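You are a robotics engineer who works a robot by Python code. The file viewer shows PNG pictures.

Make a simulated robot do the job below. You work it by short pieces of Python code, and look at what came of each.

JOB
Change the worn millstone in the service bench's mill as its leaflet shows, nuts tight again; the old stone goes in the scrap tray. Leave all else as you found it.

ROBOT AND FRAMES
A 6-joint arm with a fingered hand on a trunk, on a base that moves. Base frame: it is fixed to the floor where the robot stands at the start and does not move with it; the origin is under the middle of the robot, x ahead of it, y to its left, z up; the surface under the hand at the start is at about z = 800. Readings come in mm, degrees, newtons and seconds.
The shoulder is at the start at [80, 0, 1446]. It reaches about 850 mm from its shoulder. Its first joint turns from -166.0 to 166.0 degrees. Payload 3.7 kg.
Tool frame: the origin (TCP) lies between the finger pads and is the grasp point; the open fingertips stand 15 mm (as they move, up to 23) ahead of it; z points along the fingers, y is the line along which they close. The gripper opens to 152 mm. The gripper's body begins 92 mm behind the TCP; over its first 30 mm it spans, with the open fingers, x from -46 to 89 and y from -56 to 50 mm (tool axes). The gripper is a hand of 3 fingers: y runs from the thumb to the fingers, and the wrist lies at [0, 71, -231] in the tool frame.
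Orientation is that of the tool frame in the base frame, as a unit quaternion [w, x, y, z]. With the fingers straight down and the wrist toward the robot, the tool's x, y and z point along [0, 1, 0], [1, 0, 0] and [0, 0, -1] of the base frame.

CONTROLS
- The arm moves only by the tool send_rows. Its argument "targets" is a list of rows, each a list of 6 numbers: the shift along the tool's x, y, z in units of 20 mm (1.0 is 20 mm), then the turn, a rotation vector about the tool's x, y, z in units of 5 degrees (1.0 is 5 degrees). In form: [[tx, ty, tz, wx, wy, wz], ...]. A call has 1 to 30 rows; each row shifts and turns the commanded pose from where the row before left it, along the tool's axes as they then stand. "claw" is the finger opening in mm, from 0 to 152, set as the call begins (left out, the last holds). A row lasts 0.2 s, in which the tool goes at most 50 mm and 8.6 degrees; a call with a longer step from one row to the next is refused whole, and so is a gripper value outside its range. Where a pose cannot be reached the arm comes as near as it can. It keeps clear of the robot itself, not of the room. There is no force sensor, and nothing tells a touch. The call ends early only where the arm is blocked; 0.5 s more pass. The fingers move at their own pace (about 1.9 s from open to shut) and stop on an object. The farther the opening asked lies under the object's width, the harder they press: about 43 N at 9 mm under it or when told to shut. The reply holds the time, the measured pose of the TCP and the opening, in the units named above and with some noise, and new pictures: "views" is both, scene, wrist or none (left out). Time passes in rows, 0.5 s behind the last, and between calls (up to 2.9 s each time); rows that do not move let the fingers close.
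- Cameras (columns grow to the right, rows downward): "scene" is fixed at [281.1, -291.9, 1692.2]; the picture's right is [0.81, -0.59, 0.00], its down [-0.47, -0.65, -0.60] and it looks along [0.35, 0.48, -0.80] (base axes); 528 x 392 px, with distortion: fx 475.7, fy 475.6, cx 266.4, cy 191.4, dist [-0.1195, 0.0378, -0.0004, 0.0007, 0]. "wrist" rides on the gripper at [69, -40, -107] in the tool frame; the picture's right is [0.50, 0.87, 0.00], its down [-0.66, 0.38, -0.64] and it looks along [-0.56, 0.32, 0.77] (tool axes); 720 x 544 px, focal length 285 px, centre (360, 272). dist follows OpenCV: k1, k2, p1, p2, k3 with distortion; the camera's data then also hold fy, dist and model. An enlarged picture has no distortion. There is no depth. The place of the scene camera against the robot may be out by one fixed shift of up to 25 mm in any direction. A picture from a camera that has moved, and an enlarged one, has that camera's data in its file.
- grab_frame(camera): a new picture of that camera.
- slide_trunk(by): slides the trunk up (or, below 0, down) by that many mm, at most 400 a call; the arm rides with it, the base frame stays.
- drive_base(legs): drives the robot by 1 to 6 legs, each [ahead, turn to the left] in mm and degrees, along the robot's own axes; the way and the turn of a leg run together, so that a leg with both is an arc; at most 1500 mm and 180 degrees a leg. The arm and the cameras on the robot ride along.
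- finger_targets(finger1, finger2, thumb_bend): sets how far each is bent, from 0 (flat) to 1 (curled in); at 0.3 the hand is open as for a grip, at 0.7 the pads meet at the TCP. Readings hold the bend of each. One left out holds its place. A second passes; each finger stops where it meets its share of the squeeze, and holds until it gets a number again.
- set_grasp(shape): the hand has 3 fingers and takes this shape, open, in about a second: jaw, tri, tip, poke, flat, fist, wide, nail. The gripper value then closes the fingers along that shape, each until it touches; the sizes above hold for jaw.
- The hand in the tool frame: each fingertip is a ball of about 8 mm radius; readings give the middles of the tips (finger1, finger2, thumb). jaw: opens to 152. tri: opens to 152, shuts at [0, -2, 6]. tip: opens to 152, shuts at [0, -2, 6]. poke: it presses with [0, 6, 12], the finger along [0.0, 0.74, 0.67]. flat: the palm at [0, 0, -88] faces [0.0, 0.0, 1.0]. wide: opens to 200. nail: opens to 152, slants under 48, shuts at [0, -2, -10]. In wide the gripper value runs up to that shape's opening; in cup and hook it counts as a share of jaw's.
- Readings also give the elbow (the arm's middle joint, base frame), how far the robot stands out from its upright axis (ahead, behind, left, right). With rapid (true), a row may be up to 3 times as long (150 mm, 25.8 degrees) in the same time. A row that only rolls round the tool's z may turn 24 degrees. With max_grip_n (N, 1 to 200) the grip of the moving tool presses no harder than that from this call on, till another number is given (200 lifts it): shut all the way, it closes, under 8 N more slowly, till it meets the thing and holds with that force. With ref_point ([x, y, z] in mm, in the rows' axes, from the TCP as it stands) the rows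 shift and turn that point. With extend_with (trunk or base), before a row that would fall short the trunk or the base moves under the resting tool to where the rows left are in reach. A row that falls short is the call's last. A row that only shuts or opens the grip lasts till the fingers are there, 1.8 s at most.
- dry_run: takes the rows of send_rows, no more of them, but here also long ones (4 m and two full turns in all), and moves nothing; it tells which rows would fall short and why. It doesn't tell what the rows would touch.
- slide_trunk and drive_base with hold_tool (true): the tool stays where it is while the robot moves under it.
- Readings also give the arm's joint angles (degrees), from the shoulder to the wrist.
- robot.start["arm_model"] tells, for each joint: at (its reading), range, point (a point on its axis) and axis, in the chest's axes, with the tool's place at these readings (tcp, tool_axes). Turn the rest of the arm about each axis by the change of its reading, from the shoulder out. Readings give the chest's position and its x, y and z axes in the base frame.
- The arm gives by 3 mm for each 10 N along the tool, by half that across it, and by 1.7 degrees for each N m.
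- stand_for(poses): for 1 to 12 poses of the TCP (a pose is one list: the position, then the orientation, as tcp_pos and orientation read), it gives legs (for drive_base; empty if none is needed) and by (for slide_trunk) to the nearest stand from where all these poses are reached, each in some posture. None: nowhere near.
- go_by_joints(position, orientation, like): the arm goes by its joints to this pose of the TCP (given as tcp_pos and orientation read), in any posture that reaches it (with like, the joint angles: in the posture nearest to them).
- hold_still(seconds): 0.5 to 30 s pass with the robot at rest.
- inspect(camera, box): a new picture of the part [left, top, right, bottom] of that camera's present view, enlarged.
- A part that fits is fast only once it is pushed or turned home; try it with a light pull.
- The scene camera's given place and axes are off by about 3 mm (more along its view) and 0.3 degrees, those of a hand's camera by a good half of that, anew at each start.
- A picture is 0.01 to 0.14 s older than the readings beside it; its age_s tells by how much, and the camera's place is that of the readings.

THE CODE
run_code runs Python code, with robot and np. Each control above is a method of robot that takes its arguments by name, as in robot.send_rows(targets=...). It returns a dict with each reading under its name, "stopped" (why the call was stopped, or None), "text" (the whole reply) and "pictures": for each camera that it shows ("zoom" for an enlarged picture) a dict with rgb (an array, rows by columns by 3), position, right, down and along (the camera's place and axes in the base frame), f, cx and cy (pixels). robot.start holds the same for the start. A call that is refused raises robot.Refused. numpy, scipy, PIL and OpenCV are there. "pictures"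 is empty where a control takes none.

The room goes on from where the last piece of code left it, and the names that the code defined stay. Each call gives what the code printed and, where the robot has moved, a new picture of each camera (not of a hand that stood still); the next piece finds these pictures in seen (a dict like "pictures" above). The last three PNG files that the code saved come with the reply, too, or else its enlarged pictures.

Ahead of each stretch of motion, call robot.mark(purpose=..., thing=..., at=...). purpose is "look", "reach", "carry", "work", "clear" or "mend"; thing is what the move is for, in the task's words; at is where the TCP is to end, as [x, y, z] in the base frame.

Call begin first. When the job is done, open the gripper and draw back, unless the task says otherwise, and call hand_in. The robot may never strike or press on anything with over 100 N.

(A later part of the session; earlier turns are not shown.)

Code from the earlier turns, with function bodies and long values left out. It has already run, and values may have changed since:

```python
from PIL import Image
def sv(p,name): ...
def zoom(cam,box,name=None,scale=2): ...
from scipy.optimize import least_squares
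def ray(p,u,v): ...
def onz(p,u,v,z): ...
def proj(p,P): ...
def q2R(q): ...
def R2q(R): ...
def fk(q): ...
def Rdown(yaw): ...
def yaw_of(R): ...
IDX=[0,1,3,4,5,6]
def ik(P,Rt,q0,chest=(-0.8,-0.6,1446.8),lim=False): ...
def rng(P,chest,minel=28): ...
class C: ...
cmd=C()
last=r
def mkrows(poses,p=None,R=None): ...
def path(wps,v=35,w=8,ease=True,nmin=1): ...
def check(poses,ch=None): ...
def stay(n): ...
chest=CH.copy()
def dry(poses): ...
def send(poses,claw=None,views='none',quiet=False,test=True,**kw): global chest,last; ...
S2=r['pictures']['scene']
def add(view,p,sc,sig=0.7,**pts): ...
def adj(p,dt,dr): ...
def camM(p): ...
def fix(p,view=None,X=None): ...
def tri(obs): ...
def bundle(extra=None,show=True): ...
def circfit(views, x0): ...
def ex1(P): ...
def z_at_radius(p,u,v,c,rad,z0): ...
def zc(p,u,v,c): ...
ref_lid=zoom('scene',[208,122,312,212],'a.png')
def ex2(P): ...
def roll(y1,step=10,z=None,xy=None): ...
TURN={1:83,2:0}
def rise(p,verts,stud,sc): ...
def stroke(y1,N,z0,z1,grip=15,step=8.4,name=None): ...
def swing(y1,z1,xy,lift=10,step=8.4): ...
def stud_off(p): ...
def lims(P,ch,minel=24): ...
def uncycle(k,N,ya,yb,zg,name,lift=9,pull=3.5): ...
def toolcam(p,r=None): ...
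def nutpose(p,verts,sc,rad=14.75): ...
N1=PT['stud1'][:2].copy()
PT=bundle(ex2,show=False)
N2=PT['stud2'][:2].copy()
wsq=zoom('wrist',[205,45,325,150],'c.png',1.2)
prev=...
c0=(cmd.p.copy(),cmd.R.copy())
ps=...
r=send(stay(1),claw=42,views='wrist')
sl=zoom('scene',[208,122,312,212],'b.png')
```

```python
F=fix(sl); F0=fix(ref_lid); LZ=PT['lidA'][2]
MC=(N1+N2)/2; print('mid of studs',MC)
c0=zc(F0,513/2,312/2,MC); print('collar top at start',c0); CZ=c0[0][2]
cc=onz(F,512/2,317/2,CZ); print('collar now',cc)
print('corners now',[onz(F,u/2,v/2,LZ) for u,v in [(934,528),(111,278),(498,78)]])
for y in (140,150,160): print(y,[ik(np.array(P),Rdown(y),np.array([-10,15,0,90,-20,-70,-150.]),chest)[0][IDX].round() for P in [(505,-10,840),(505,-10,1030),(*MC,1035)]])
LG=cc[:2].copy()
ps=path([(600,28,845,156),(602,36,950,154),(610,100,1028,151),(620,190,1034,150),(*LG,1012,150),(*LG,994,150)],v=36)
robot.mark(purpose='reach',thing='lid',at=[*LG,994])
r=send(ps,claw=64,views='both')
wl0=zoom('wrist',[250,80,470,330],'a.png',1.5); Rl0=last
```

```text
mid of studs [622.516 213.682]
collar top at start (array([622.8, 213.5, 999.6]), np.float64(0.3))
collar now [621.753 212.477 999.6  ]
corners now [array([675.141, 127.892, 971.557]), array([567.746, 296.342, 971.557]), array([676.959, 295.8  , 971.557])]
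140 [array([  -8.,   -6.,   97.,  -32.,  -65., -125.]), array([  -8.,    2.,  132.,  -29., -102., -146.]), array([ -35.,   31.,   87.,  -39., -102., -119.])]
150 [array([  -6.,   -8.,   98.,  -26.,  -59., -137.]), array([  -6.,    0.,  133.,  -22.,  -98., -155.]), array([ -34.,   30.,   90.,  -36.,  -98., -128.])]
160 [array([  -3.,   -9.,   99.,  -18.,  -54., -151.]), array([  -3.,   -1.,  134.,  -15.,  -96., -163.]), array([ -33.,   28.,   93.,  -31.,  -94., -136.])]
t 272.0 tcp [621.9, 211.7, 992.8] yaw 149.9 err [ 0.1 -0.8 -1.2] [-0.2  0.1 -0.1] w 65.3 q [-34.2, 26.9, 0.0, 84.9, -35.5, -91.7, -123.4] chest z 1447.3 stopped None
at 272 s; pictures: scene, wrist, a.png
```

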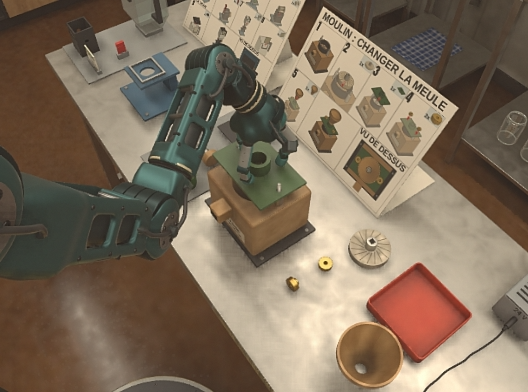

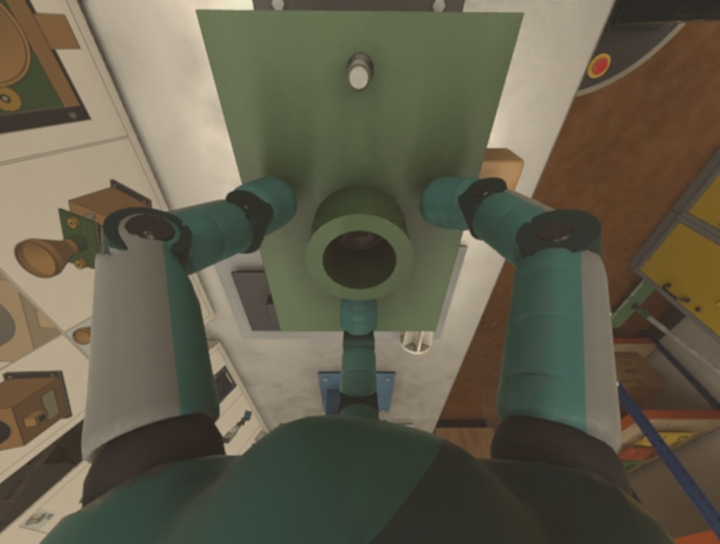

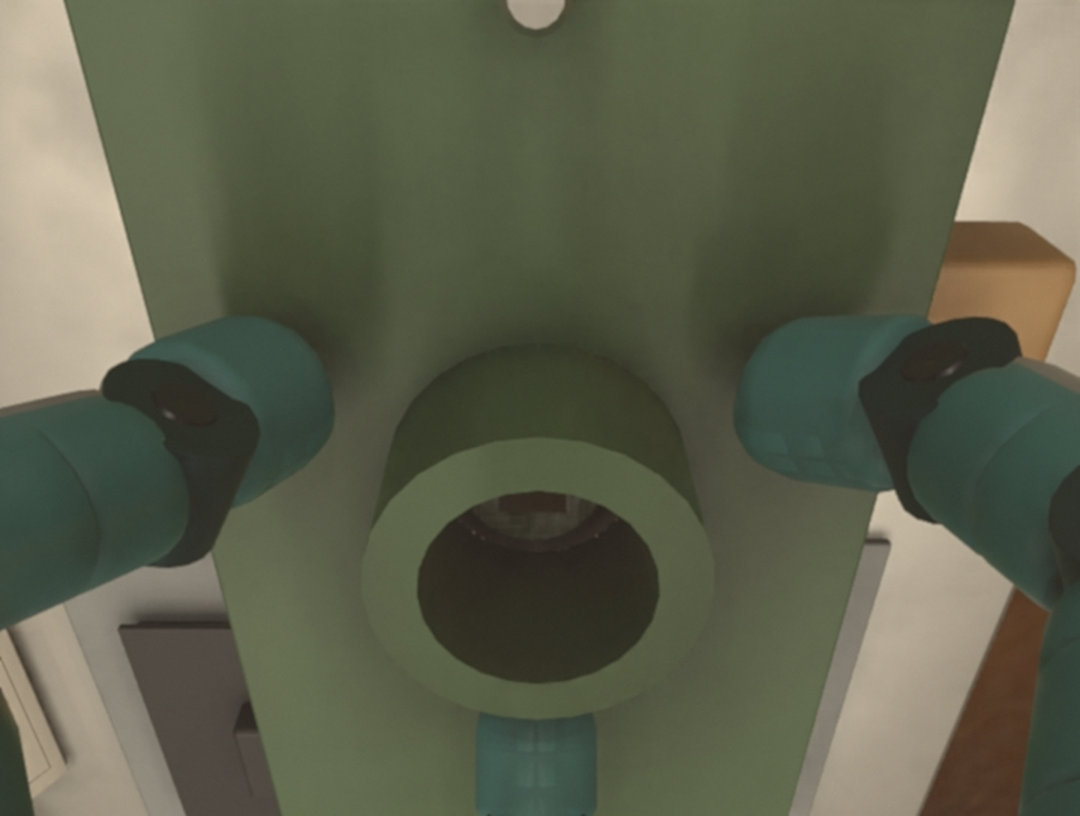

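```python
sn=zoom('scene',[270,240,350,305],'a.png')
print(proj(fix(S2),[[599,27,814],[657.5,27.5,814]]))
```

```text
[[303.21  279.356]
 [325.056 264.049]]
at 272 s; pictures: a.png
```

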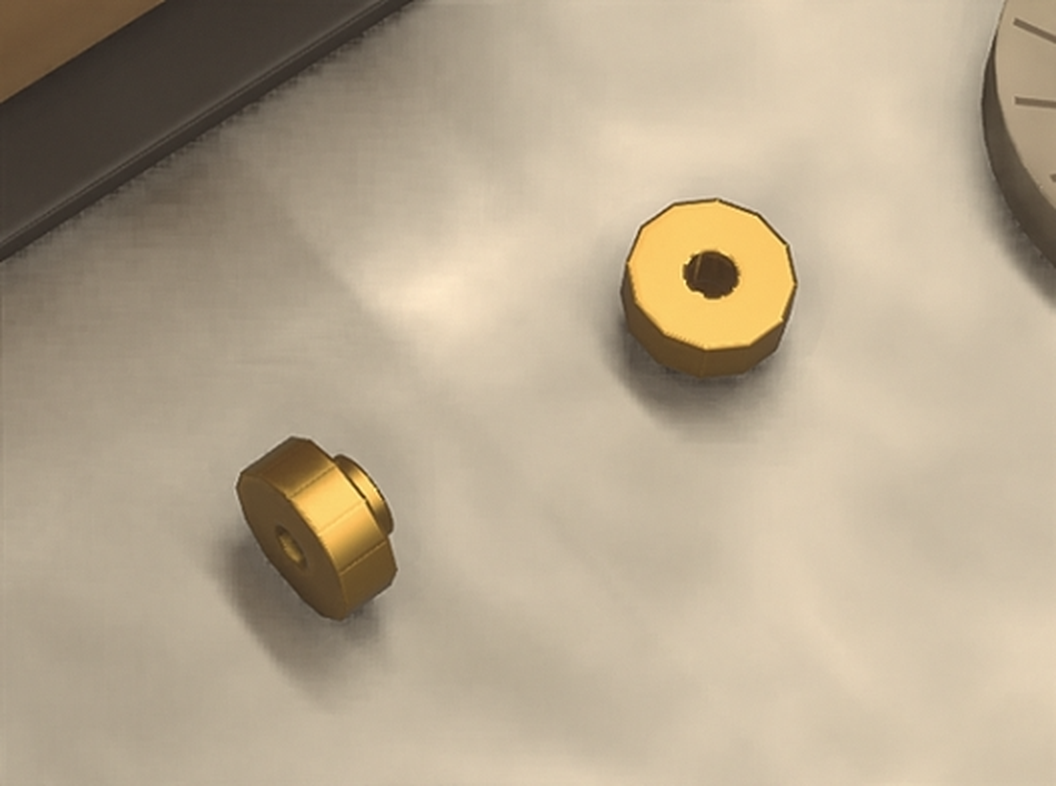

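```python
print('nut2 on rim at',onz(fix(sn),317/2,525/2,814.5))
r=send(stay(1),claw=35,max_grip_n=25,views='wrist'); print(r['fingertips']); WL1=r['pictures']['wrist']; Rl1=r
LID_ON=(cmd.p.copy(),150,np.array(r['tcp_pos']))
wl1=zoom('wrist',[180,0,540,272])
robot.mark(purpose='carry',thing='lid',at=[*LG,1040])
r=send(path([(*LG,1040,150)],v=7),views='both'); print(r['fingertips']); WL2=r['pictures']['wrist']; Rl2=r
sl2=zoom('scene',[205,110,325,215],'a.png')
wl2=zoom('wrist',[180,0,540,272],'b.png',1.3)
```

```text
nut2 on rim at [575.189  31.69  814.5  ]
t 273.6 tcp [620.4, 211.2, 992.2] yaw 149.9 err [-1.4 -1.3 -1.8] [-0.1  0.2 -0.1] w 46.7 q [-34.1, 26.8, 0.0, 84.9, -35.4, -91.5, -123.4] chest z 1446.0 stopped None
[[25.2, 14.6, 4.8], [-25.0, 15.1, 5.8], [0.1, -28.6, 5.0]]
t 276.1 tcp [621.9, 211.5, 1038.7] yaw 149.9 err [ 0.1 -1.  -1.3] [-0.2  0.1 -0.1] w 46.5 q [-34.2, 29.4, 0.0, 91.4, -36.0, -99.0, -128.6] chest z 1446.0 stopped None
[[25.2, 14.6, 4.8], [-25.0, 15.1, 5.8], [0.1, -28.6, 5.0]]
at 276 s; pictures: scene, wrist, a.png, b.png
```

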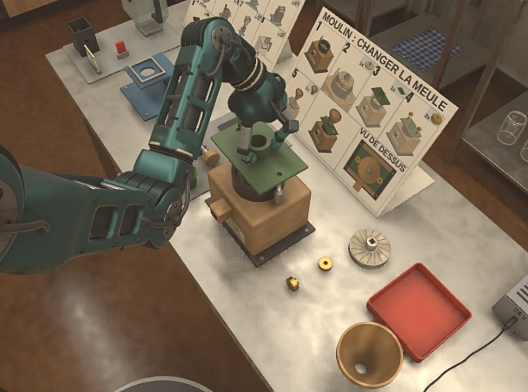

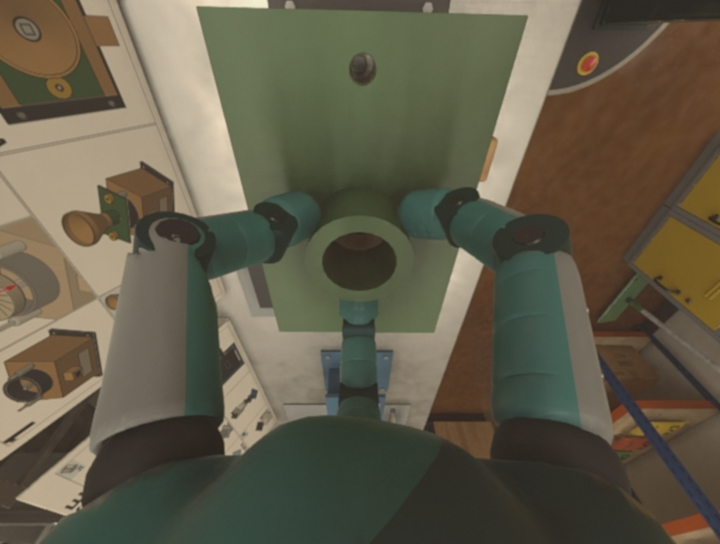

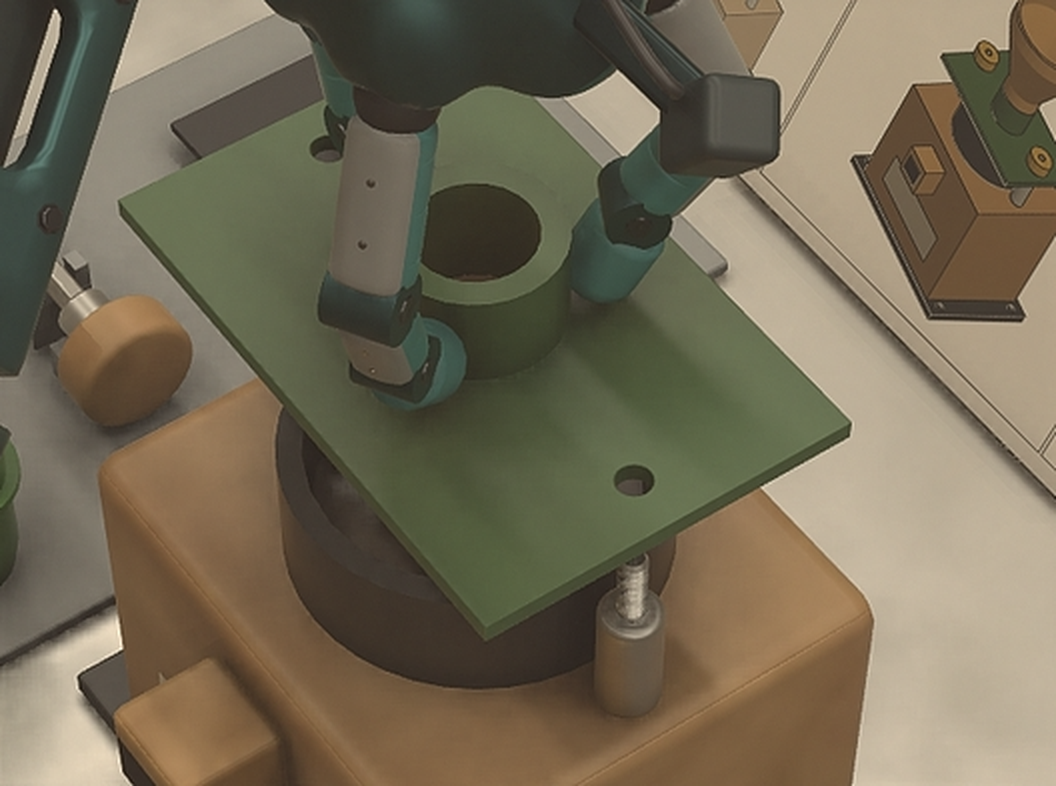

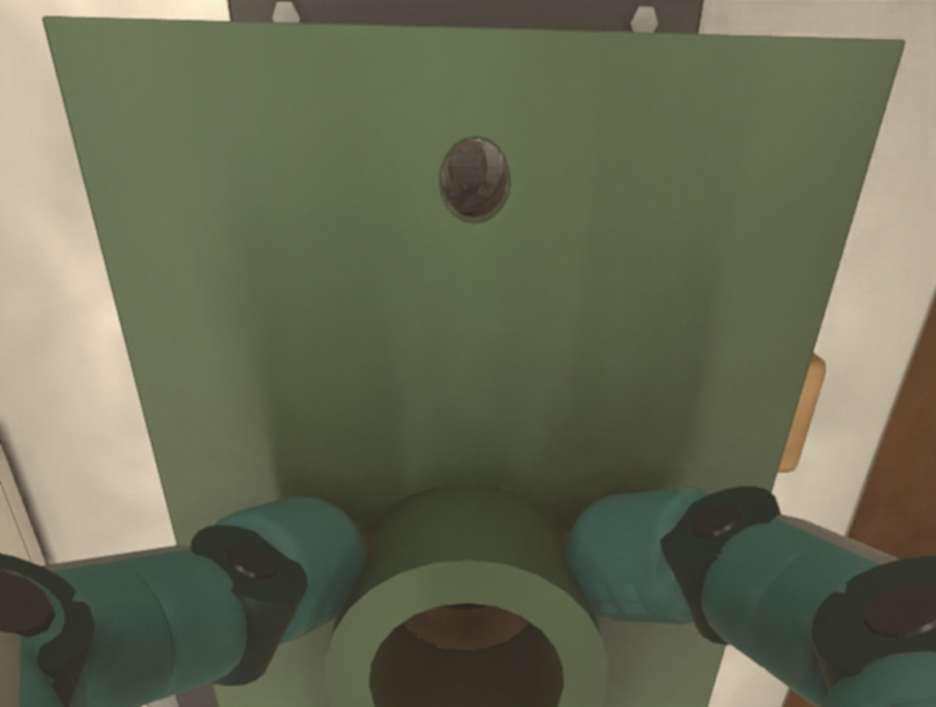

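```python
zoom('scene',[228,160,288,205],'a.png')
pi=zoom('scene',[385,80,415,102],'b.png')
wl3=zoom('wrist',[300,200,420,300],'c.png',1.5)
A=fix(wsq,'w8'); sqv=np.array([(395,226),(517,359),(427,465),(305,340)])/1.2
for z in (960,965,970,975):
    V=np.array([onz(A,u,v,z) for u,v in sqv]); print(z,V.mean(0),np.linalg.norm(V-np.roll(V,1,0),axis=1).round(1),np.degrees(np.angle(np.mean(np.exp(4j*np.arctan2(*(V-np.roll(V,1,0))[:,1::-1].T))))/4).round(1))
```

```text
960 [625.367 213.265 960.   ] [11.6 11.7 11.6 11.8] -0.2
965 [623.723 213.644 965.   ] [11.2 11.3 11.2 11.4] -0.2
970 [622.078 214.022 970.   ] [10.9 11.  10.9 11. ] -0.2
975 [620.433 214.401 975.   ] [10.5 10.6 10.5 10.7] -0.2
at 276 s; pictures: a.png, b.png, c.png
```

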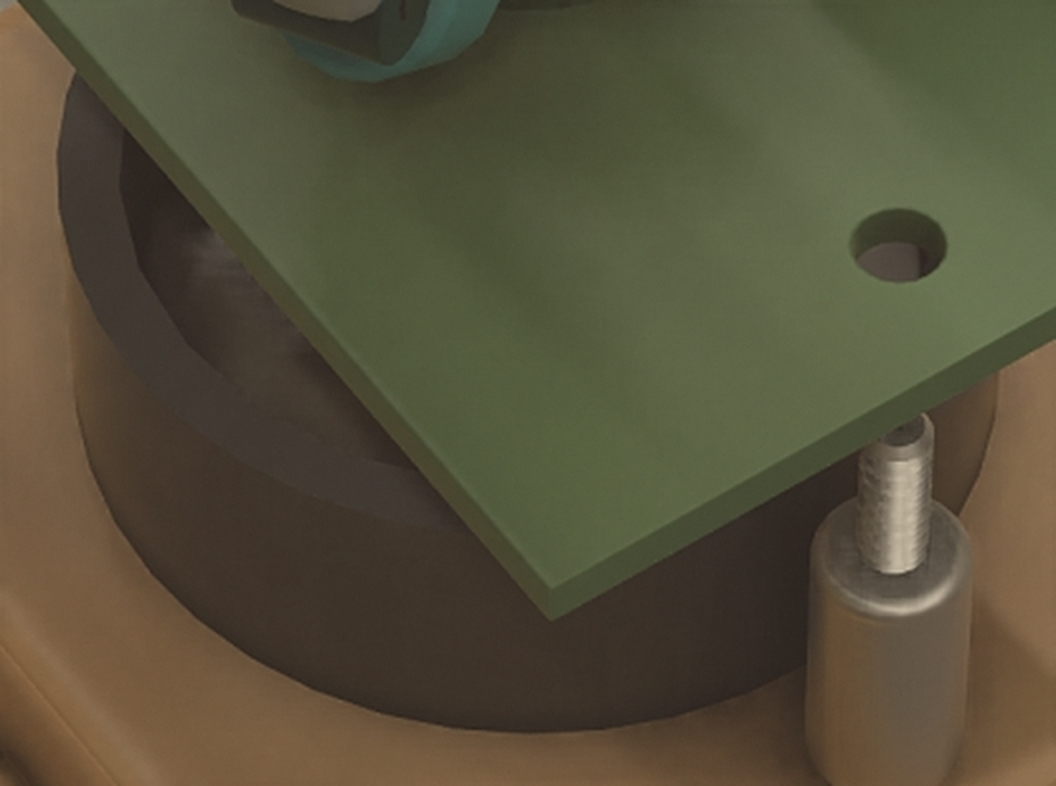

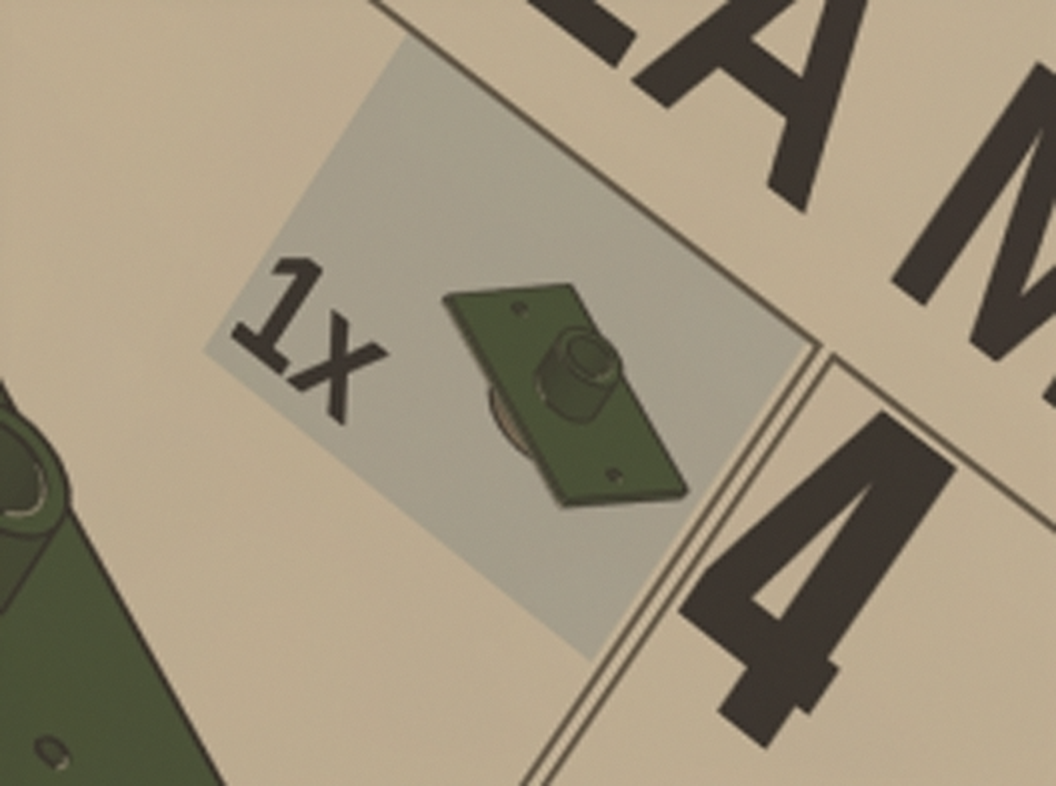

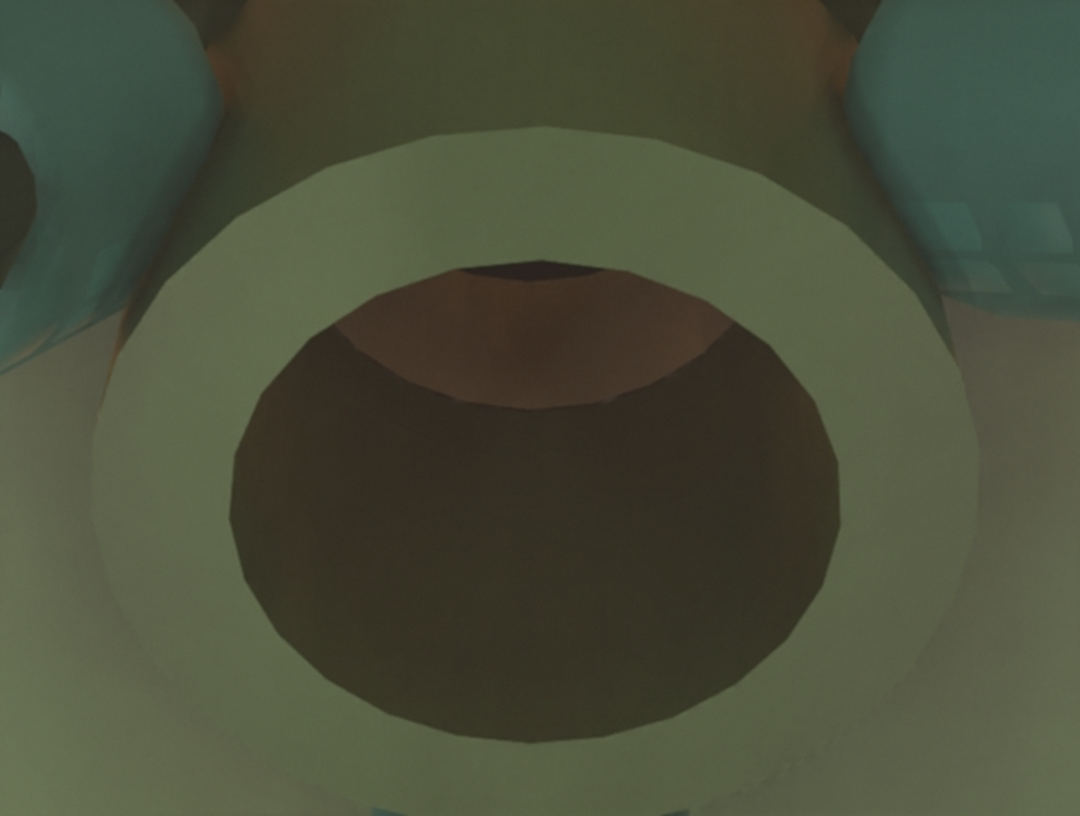

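```python
t=toolcam(wl3)
c,tl,e=nutpose(wl3,[(542,261),(630,271),(707,301),(771,346),(815,402),(838,463),(840,523),(822,585),(786,640),(735,686),(673,718),(603,737),(530,743),(457,735),(387,714),(328,680),(278,633),(245,578),(230,518),(235,456),(261,396),(308,341),(375,297),(455,270)],1.5,rad=16.5); print(c,tl,e)
far=onz(t,530/1.5,743/1.5,c[2]); print(far,zc(t,535/1.5,409/1.5,far[:2]),zc(t,535/1.5,281/1.5,far[:2]))
ps=path([(*LG,1052,150),(608,160,1060,150),(520,20,1040,150),(493,-5,930,150),(492,-5,862,150)],v=34)
for o in check(ps): print(o)
print(dry(ps))
```

```text
[ 0.01  1.08 -9.83] [ 0.1 -0.5] 0.08
[-14.507   9.063  -9.83 ] (array([-14.4,   9.3,  23.6]), np.float64(0.2)) (array([-14.4,   9.3,  39.9]), np.float64(0.2))
(array([ 620.,  206., 1056.]), 150, array([ -33.,   30.,   94.,  -36., -101., -131.]), np.float64(0.0), True)
(array([ 613.,  175., 1060.]), 150, array([ -30.,   27.,  101.,  -35., -103., -135.]), np.float64(0.0), True)
(array([ 602.,  145., 1060.]), 150, array([ -27.,   24.,  107.,  -34., -104., -139.]), np.float64(0.0), True)
(array([ 587.,  116., 1058.]), 150, array([ -24.,   20.,  113.,  -33., -104., -142.]), np.float64(0.0), True)
(array([ 570.,   88., 1056.]), 150, array([ -21.,   16.,  119.,  -31., -105., -145.]), np.float64(0.0), True)
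(array([ 552.,   61., 1052.]), 150, array([ -18.,   12.,  124.,  -30., -104., -148.]), np.float64(0.0), True)
(array([ 533.,   35., 1046.]), 150, array([ -14.,    8.,  128.,  -27., -104., -150.]), np.float64(0.0), True)
(array([ 514.,   14., 1032.]), 150, array([ -11.,    3.,  131.,  -25., -100., -151.]), np.float64(0.0), True)
(array([ 504.,    4., 1003.]), 150, array([  -9.,   -2.,  129.,  -24.,  -94., -150.]), np.float64(0.0), True)
(array([498.,  -2., 972.]), 150, array([  -8.,   -6.,  126.,  -23.,  -87., -148.]), np.float64(0.0), True)
(array([494.,  -5., 940.]), 150, array([  -7.,   -8.,  121.,  -23.,  -80., -145.]), np.float64(0.0), True)
(array([492.,  -5., 908.]), 150, array([  -7.,  -10.,  115.,  -24.,  -73., -142.]), np.float64(0.0), True)
(array([492.,  -5., 875.]), 150, array([  -7.,  -10.,  108.,  -25.,  -66., -139.]), np.float64(0.0), True)
(array([492.,  -5., 862.]), 150, array([  -7.,  -10.,  105.,  -26.,  -64., -138.]), np.float64(0.0), True)
(True, 'every row is in reach\nfingertips at the last pose, as now bent (base frame): [[465.0, -19.0, 857.0], [490.0, 24.0, 857.0], [516.0, -19.0, 857.0]]')
at 276 s; pictures: scene, wrist
```

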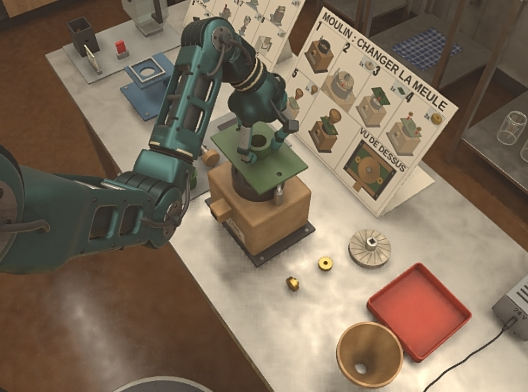

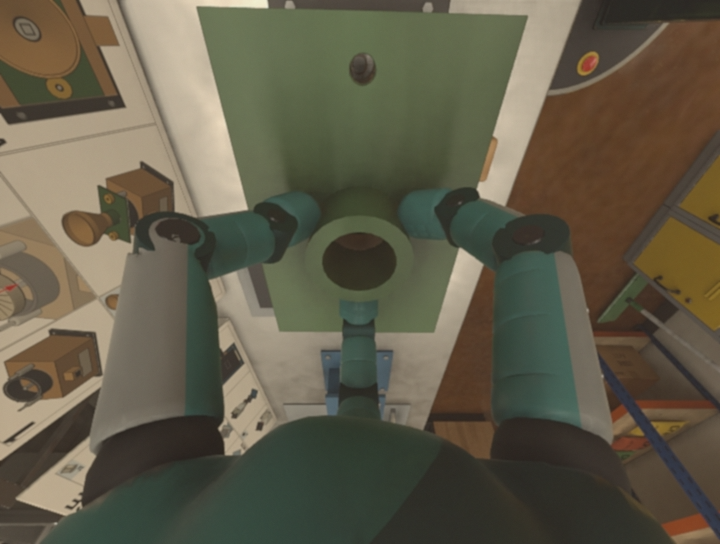

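```python
ps=ps+[(np.array([492,-5,z]),Rdown(150)) for z in (853,847,843,840.5)]
robot.mark(purpose='carry',thing='lid',at=[492,-5,841])
r=send(ps,views='both'); WL3=r['pictures']['wrist']
so=zoom('scene',[208,122,312,212],'a.png')
```

```text
t 280.2 tcp [490.1, -4.9, 840.4] yaw 149.8 err [-1.9  0.1 -0.1] [-0.2  0.1 -0.2] w 46.4 q [-7.4, -10.3, 0.0, 100.9, -27.0, -60.0, -135.3] chest z 1446.0 stopped None
at 280 s; pictures: scene, wrist, a.png
```

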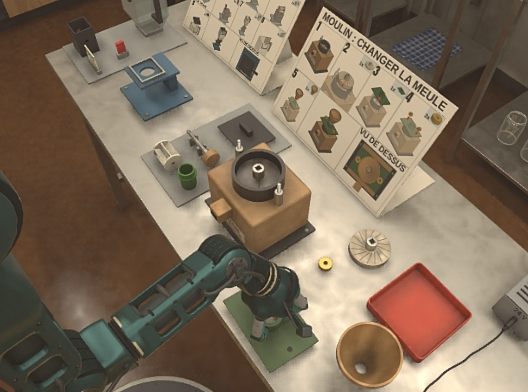

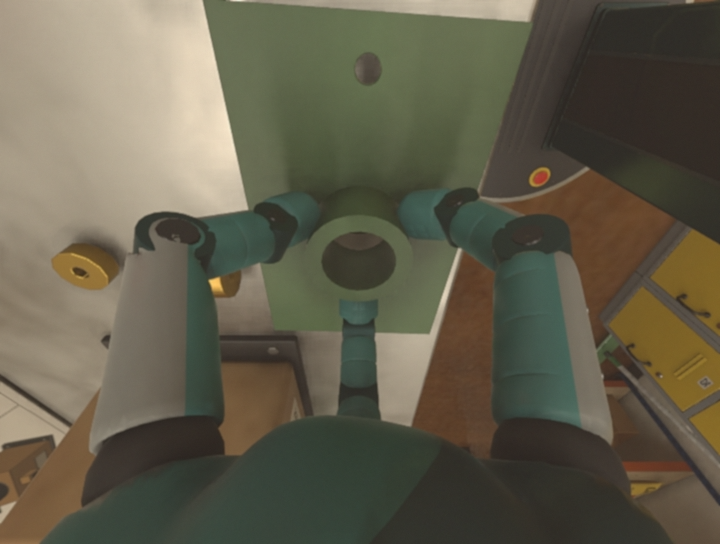

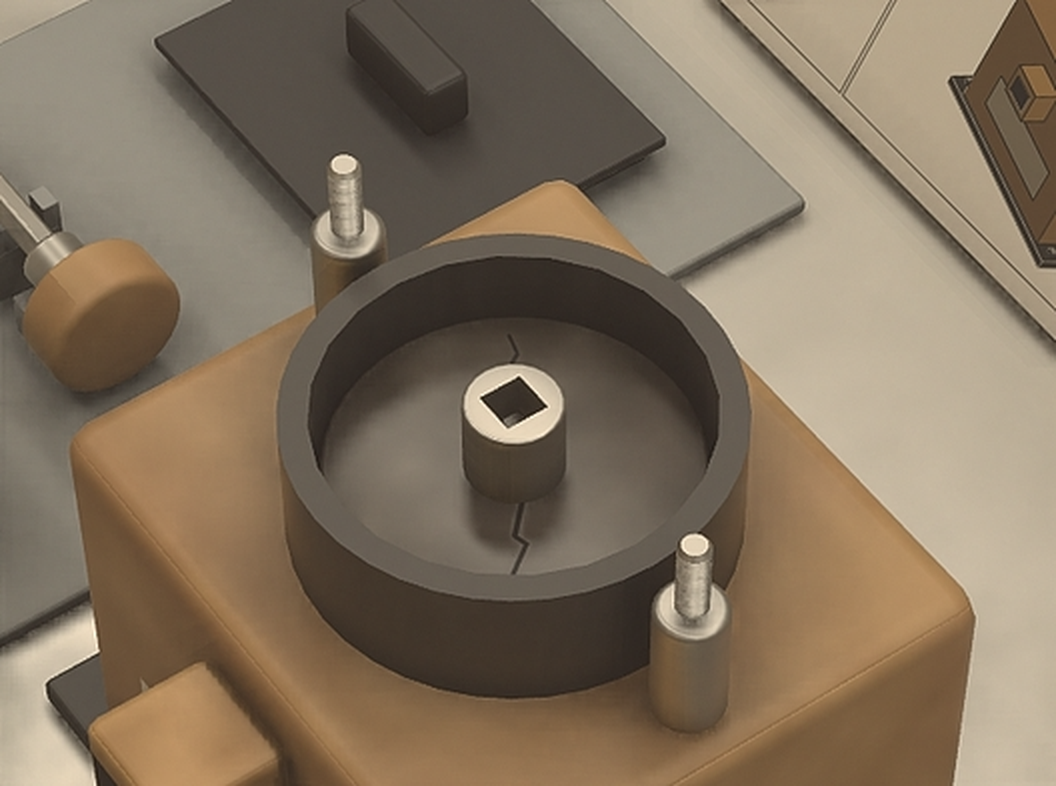

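```python
robot.mark(purpose='clear',thing='lid',at=[492,-5,840.5])
r=send(stay(1),claw=62,views='wrist'); WL4=r['pictures']['wrist']; LID_OFF=(cmd.p.copy(),150,np.array(r['tcp_pos']))
a=Image.fromarray(WL3['rgb']).convert('L'); b=Image.fromarray(WL4['rgb']).convert('L'); Image.merge('RGB',(a,b,b)).save('a.png')
F=fix(so); MC=(N1+N2)/2
hub=zc(F,513.5/2,402/2,MC); print('hub top',hub)
print('stone top',z_at_radius(F,513/2,502/2,MC,12,945),'rim',z_at_radius(F,515/2,600/2,MC,54,965),zc(F,515/2,414/2,MC),'body',z_at_radius(F,515/2,697/2,MC,54,930))
print('rim d',np.linalg.norm(onz(F,277/2,414/2,965)-onz(F,752/2,414/2,965)),np.linalg.norm(onz(F,307/2,414/2,965)-onz(F,720/2,414/2,965)))
sq=zoom('scene',[244,157,274,180],'b.png')
T0=fix(S2); print('tray',[onz(T0,u,v,822).round() for u,v in [(420,263),(472,314),(418,359),(368,301)]])
```

```text
t 281.3 tcp [490.1, -4.5, 840.4] yaw 149.9 err [-1.9  0.5 -0.1] [-0.2  0.1 -0.1] w 62.7 q [-7.4, -10.3, 0.0, 100.8, -27.1, -59.9, -135.2] chest z 1446.0 stopped None
hub top (array([622.6, 213.6, 968.6]), np.float64(0.1))
stone top 947.2976695382698 rim 965.8860141351419 (array([622.9, 213.4, 964.3]), np.float64(0.4)) body 929.3877256403657
rim d 107.76451635988418 93.69817094126583
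tray [array([815., -92., 822.]), array([ 815., -234.,  822.]), array([ 665., -230.,  822.]), array([669., -88., 822.])]
at 281 s; pictures: scene, wrist, a.png, b.png
```

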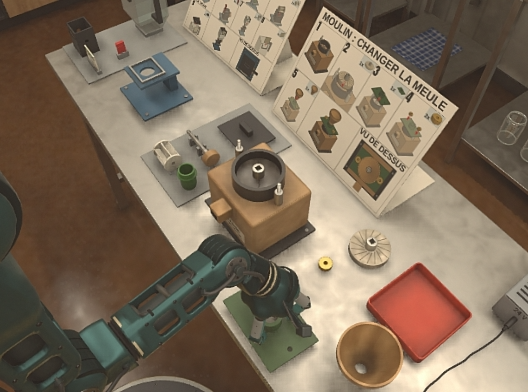

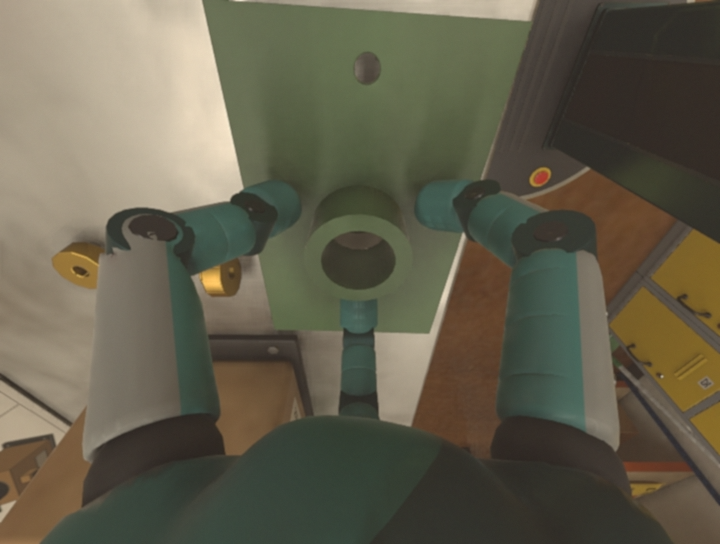

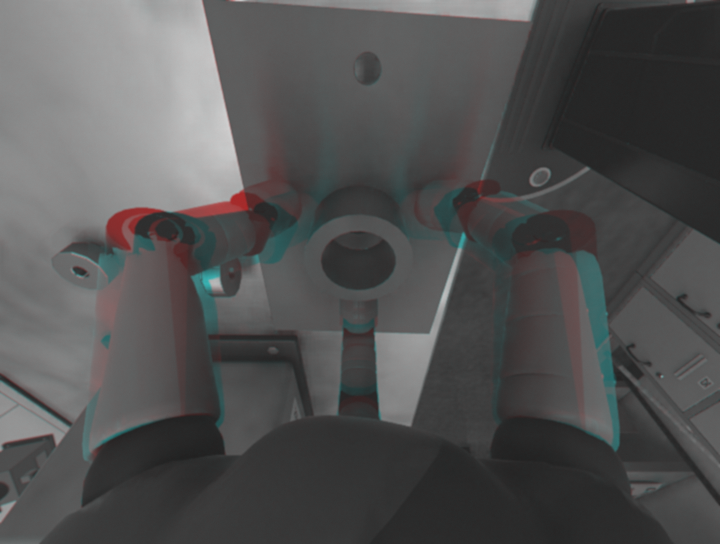

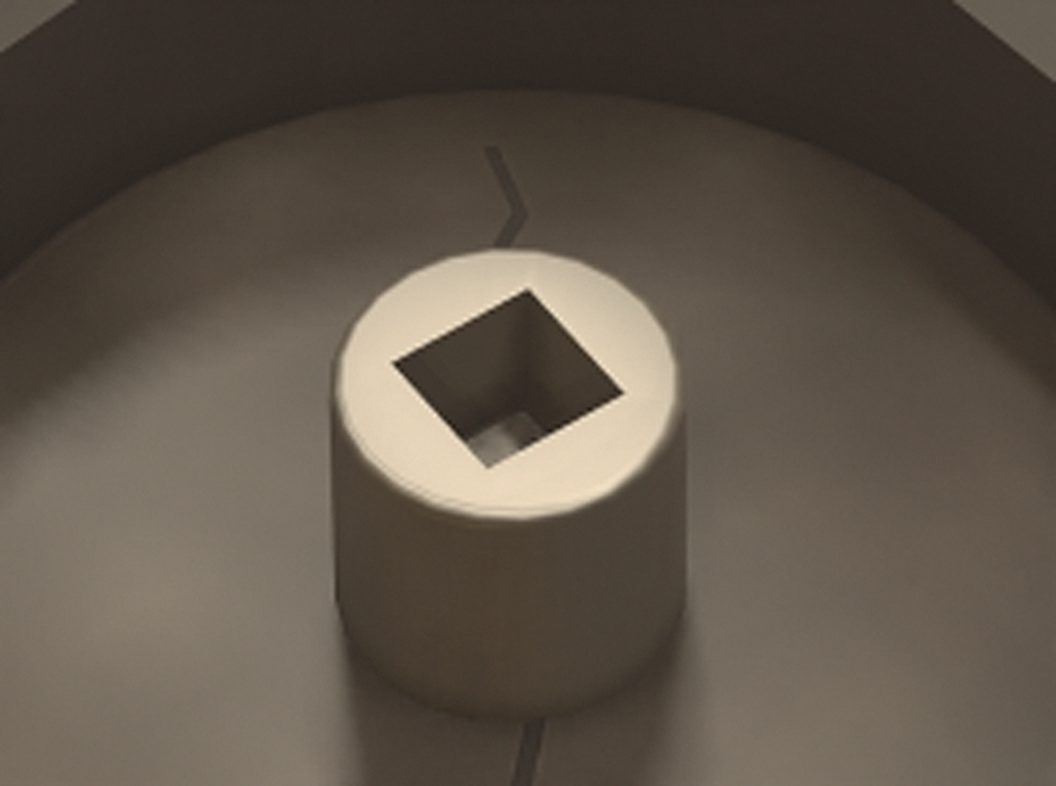

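```python
robot.mark(purpose='clear',thing='lid',at=[492,-5,875])
send(path([(492,-5,875,150)],v=18),quiet=True)
robot.mark(purpose='reach',thing='old millstone',at=[*MC,964])
ps=path([(505,15,960,151),(570,120,1020,154),(615,200,1018,156),(*MC,995,156)],v=38)
r=send(ps,claw=37,views='both')
w9=zoom('wrist',[297,170,417,260],'a.png',1.5); R9=last
```

```text
t 285.1 tcp [622.0, 214.1, 995.5] yaw 155.8 err [-0.5  0.4  0.5] [-0.1  0.1 -0.2] w 36.6 q [-33.9, 26.2, 0.0, 86.9, -33.1, -89.4, -128.7] chest z 1446.6 stopped None
at 285 s; pictures: scene, wrist, a.png
```

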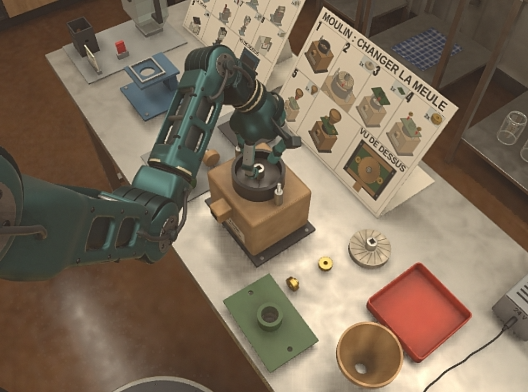

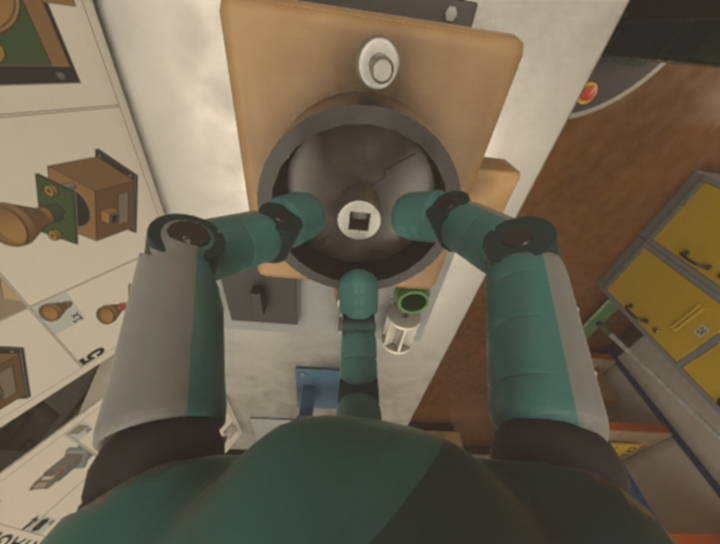

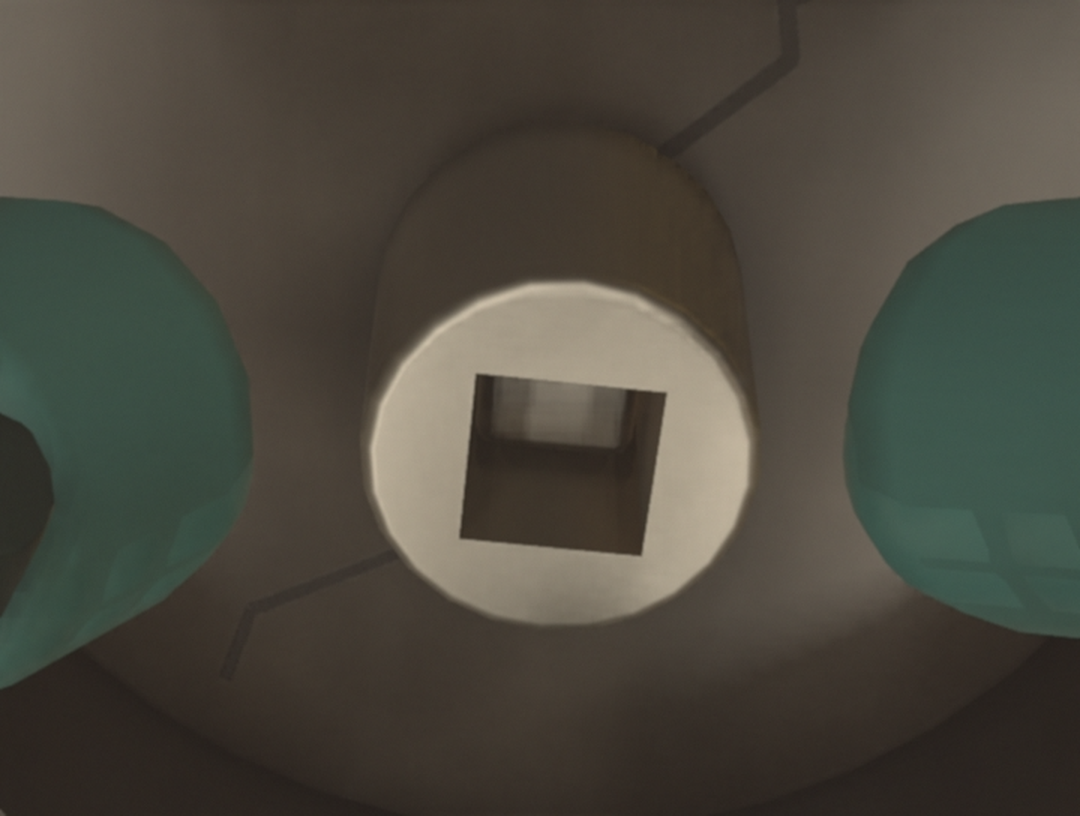

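```python
def sqpose(p,verts,sc,side=10.95,z0=0):
    """square's centre and edge angle, in the frame of picture p"""
    def V(z): return np.array([onz(p,u/sc,v/sc,z) for u,v in verts])
    z=least_squares(lambda z:np.linalg.norm(V(z[0])-np.roll(V(z[0]),1,0),axis=1)-side,[z0]).x[0]; v=V(z); d=v-np.roll(v,1,0)
    return v.mean(0).round(2),np.degrees(np.angle(np.mean(np.exp(4j*np.arctan2(d[:,1],d[:,0]))))/4).round(2)
print(sqpose(fix(w9),[(476,373),(667,393),(642,556),(460,538)],1.5,z0=968))
r=send(path([(*MC,964.5,156)],v=14))
r=send(stay(1),claw=10,max_grip_n=25,views='wrist'); WO1=r['pictures']['wrist']; RO1=r; print(r['fingertips'])
wo1=zoom('wrist',[297,200,417,290],'a.png',1.5); wo1s=zoom('wrist',[330,0,480,113])
robot.mark(purpose='carry',thing='old millstone',at=[*MC,1005])
r=send(path([(*MC,1003,156)],v=7),views='both'); WO2=r['pictures']['wrist']; RO2=r
wo2=zoom('wrist',[297,200,417,290],'b.png',1.5); wo2s=zoom('wrist',[330,0,480,113])
so2=zoom('scene',[208,112,312,202],'c.png')
```

```text
(array([622.58, 212.62, 971.64]), np.float64(-0.59))
t 286.2 tcp [622.3, 213.9, 965.6] yaw 155.8 err [-0.2  0.2  1.1] [-0.1  0.1 -0.2] w 36.6 q [-33.8, 25.0, 0.0, 82.3, -33.3, -84.5, -125.6] chest z 1446.7 stopped None
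t 288.0 tcp [622.2, 213.2, 964.1] yaw 155.8 err [-0.3 -0.5 -0.4] [-0.2  0.1 -0.2] w 22.7 q [-33.9, 25.0, 0.0, 82.0, -33.4, -84.4, -125.4] chest z 1446.1 stopped None
[[15.2, 8.3, 4.4], [-14.4, 8.1, 5.5], [0.3, -17.5, 4.7]]
t 290.6 tcp [623.1, 212.2, 1002.9] yaw 155.8 err [ 0.6 -1.5 -0.1] [-0.2  0.1 -0.2] w 22.7 q [-33.8, 26.6, 0.0, 87.7, -33.1, -90.5, -129.5] chest z 1446.1 stopped None
at 291 s; pictures: scene, wrist, a.png, b.png, c.png
```

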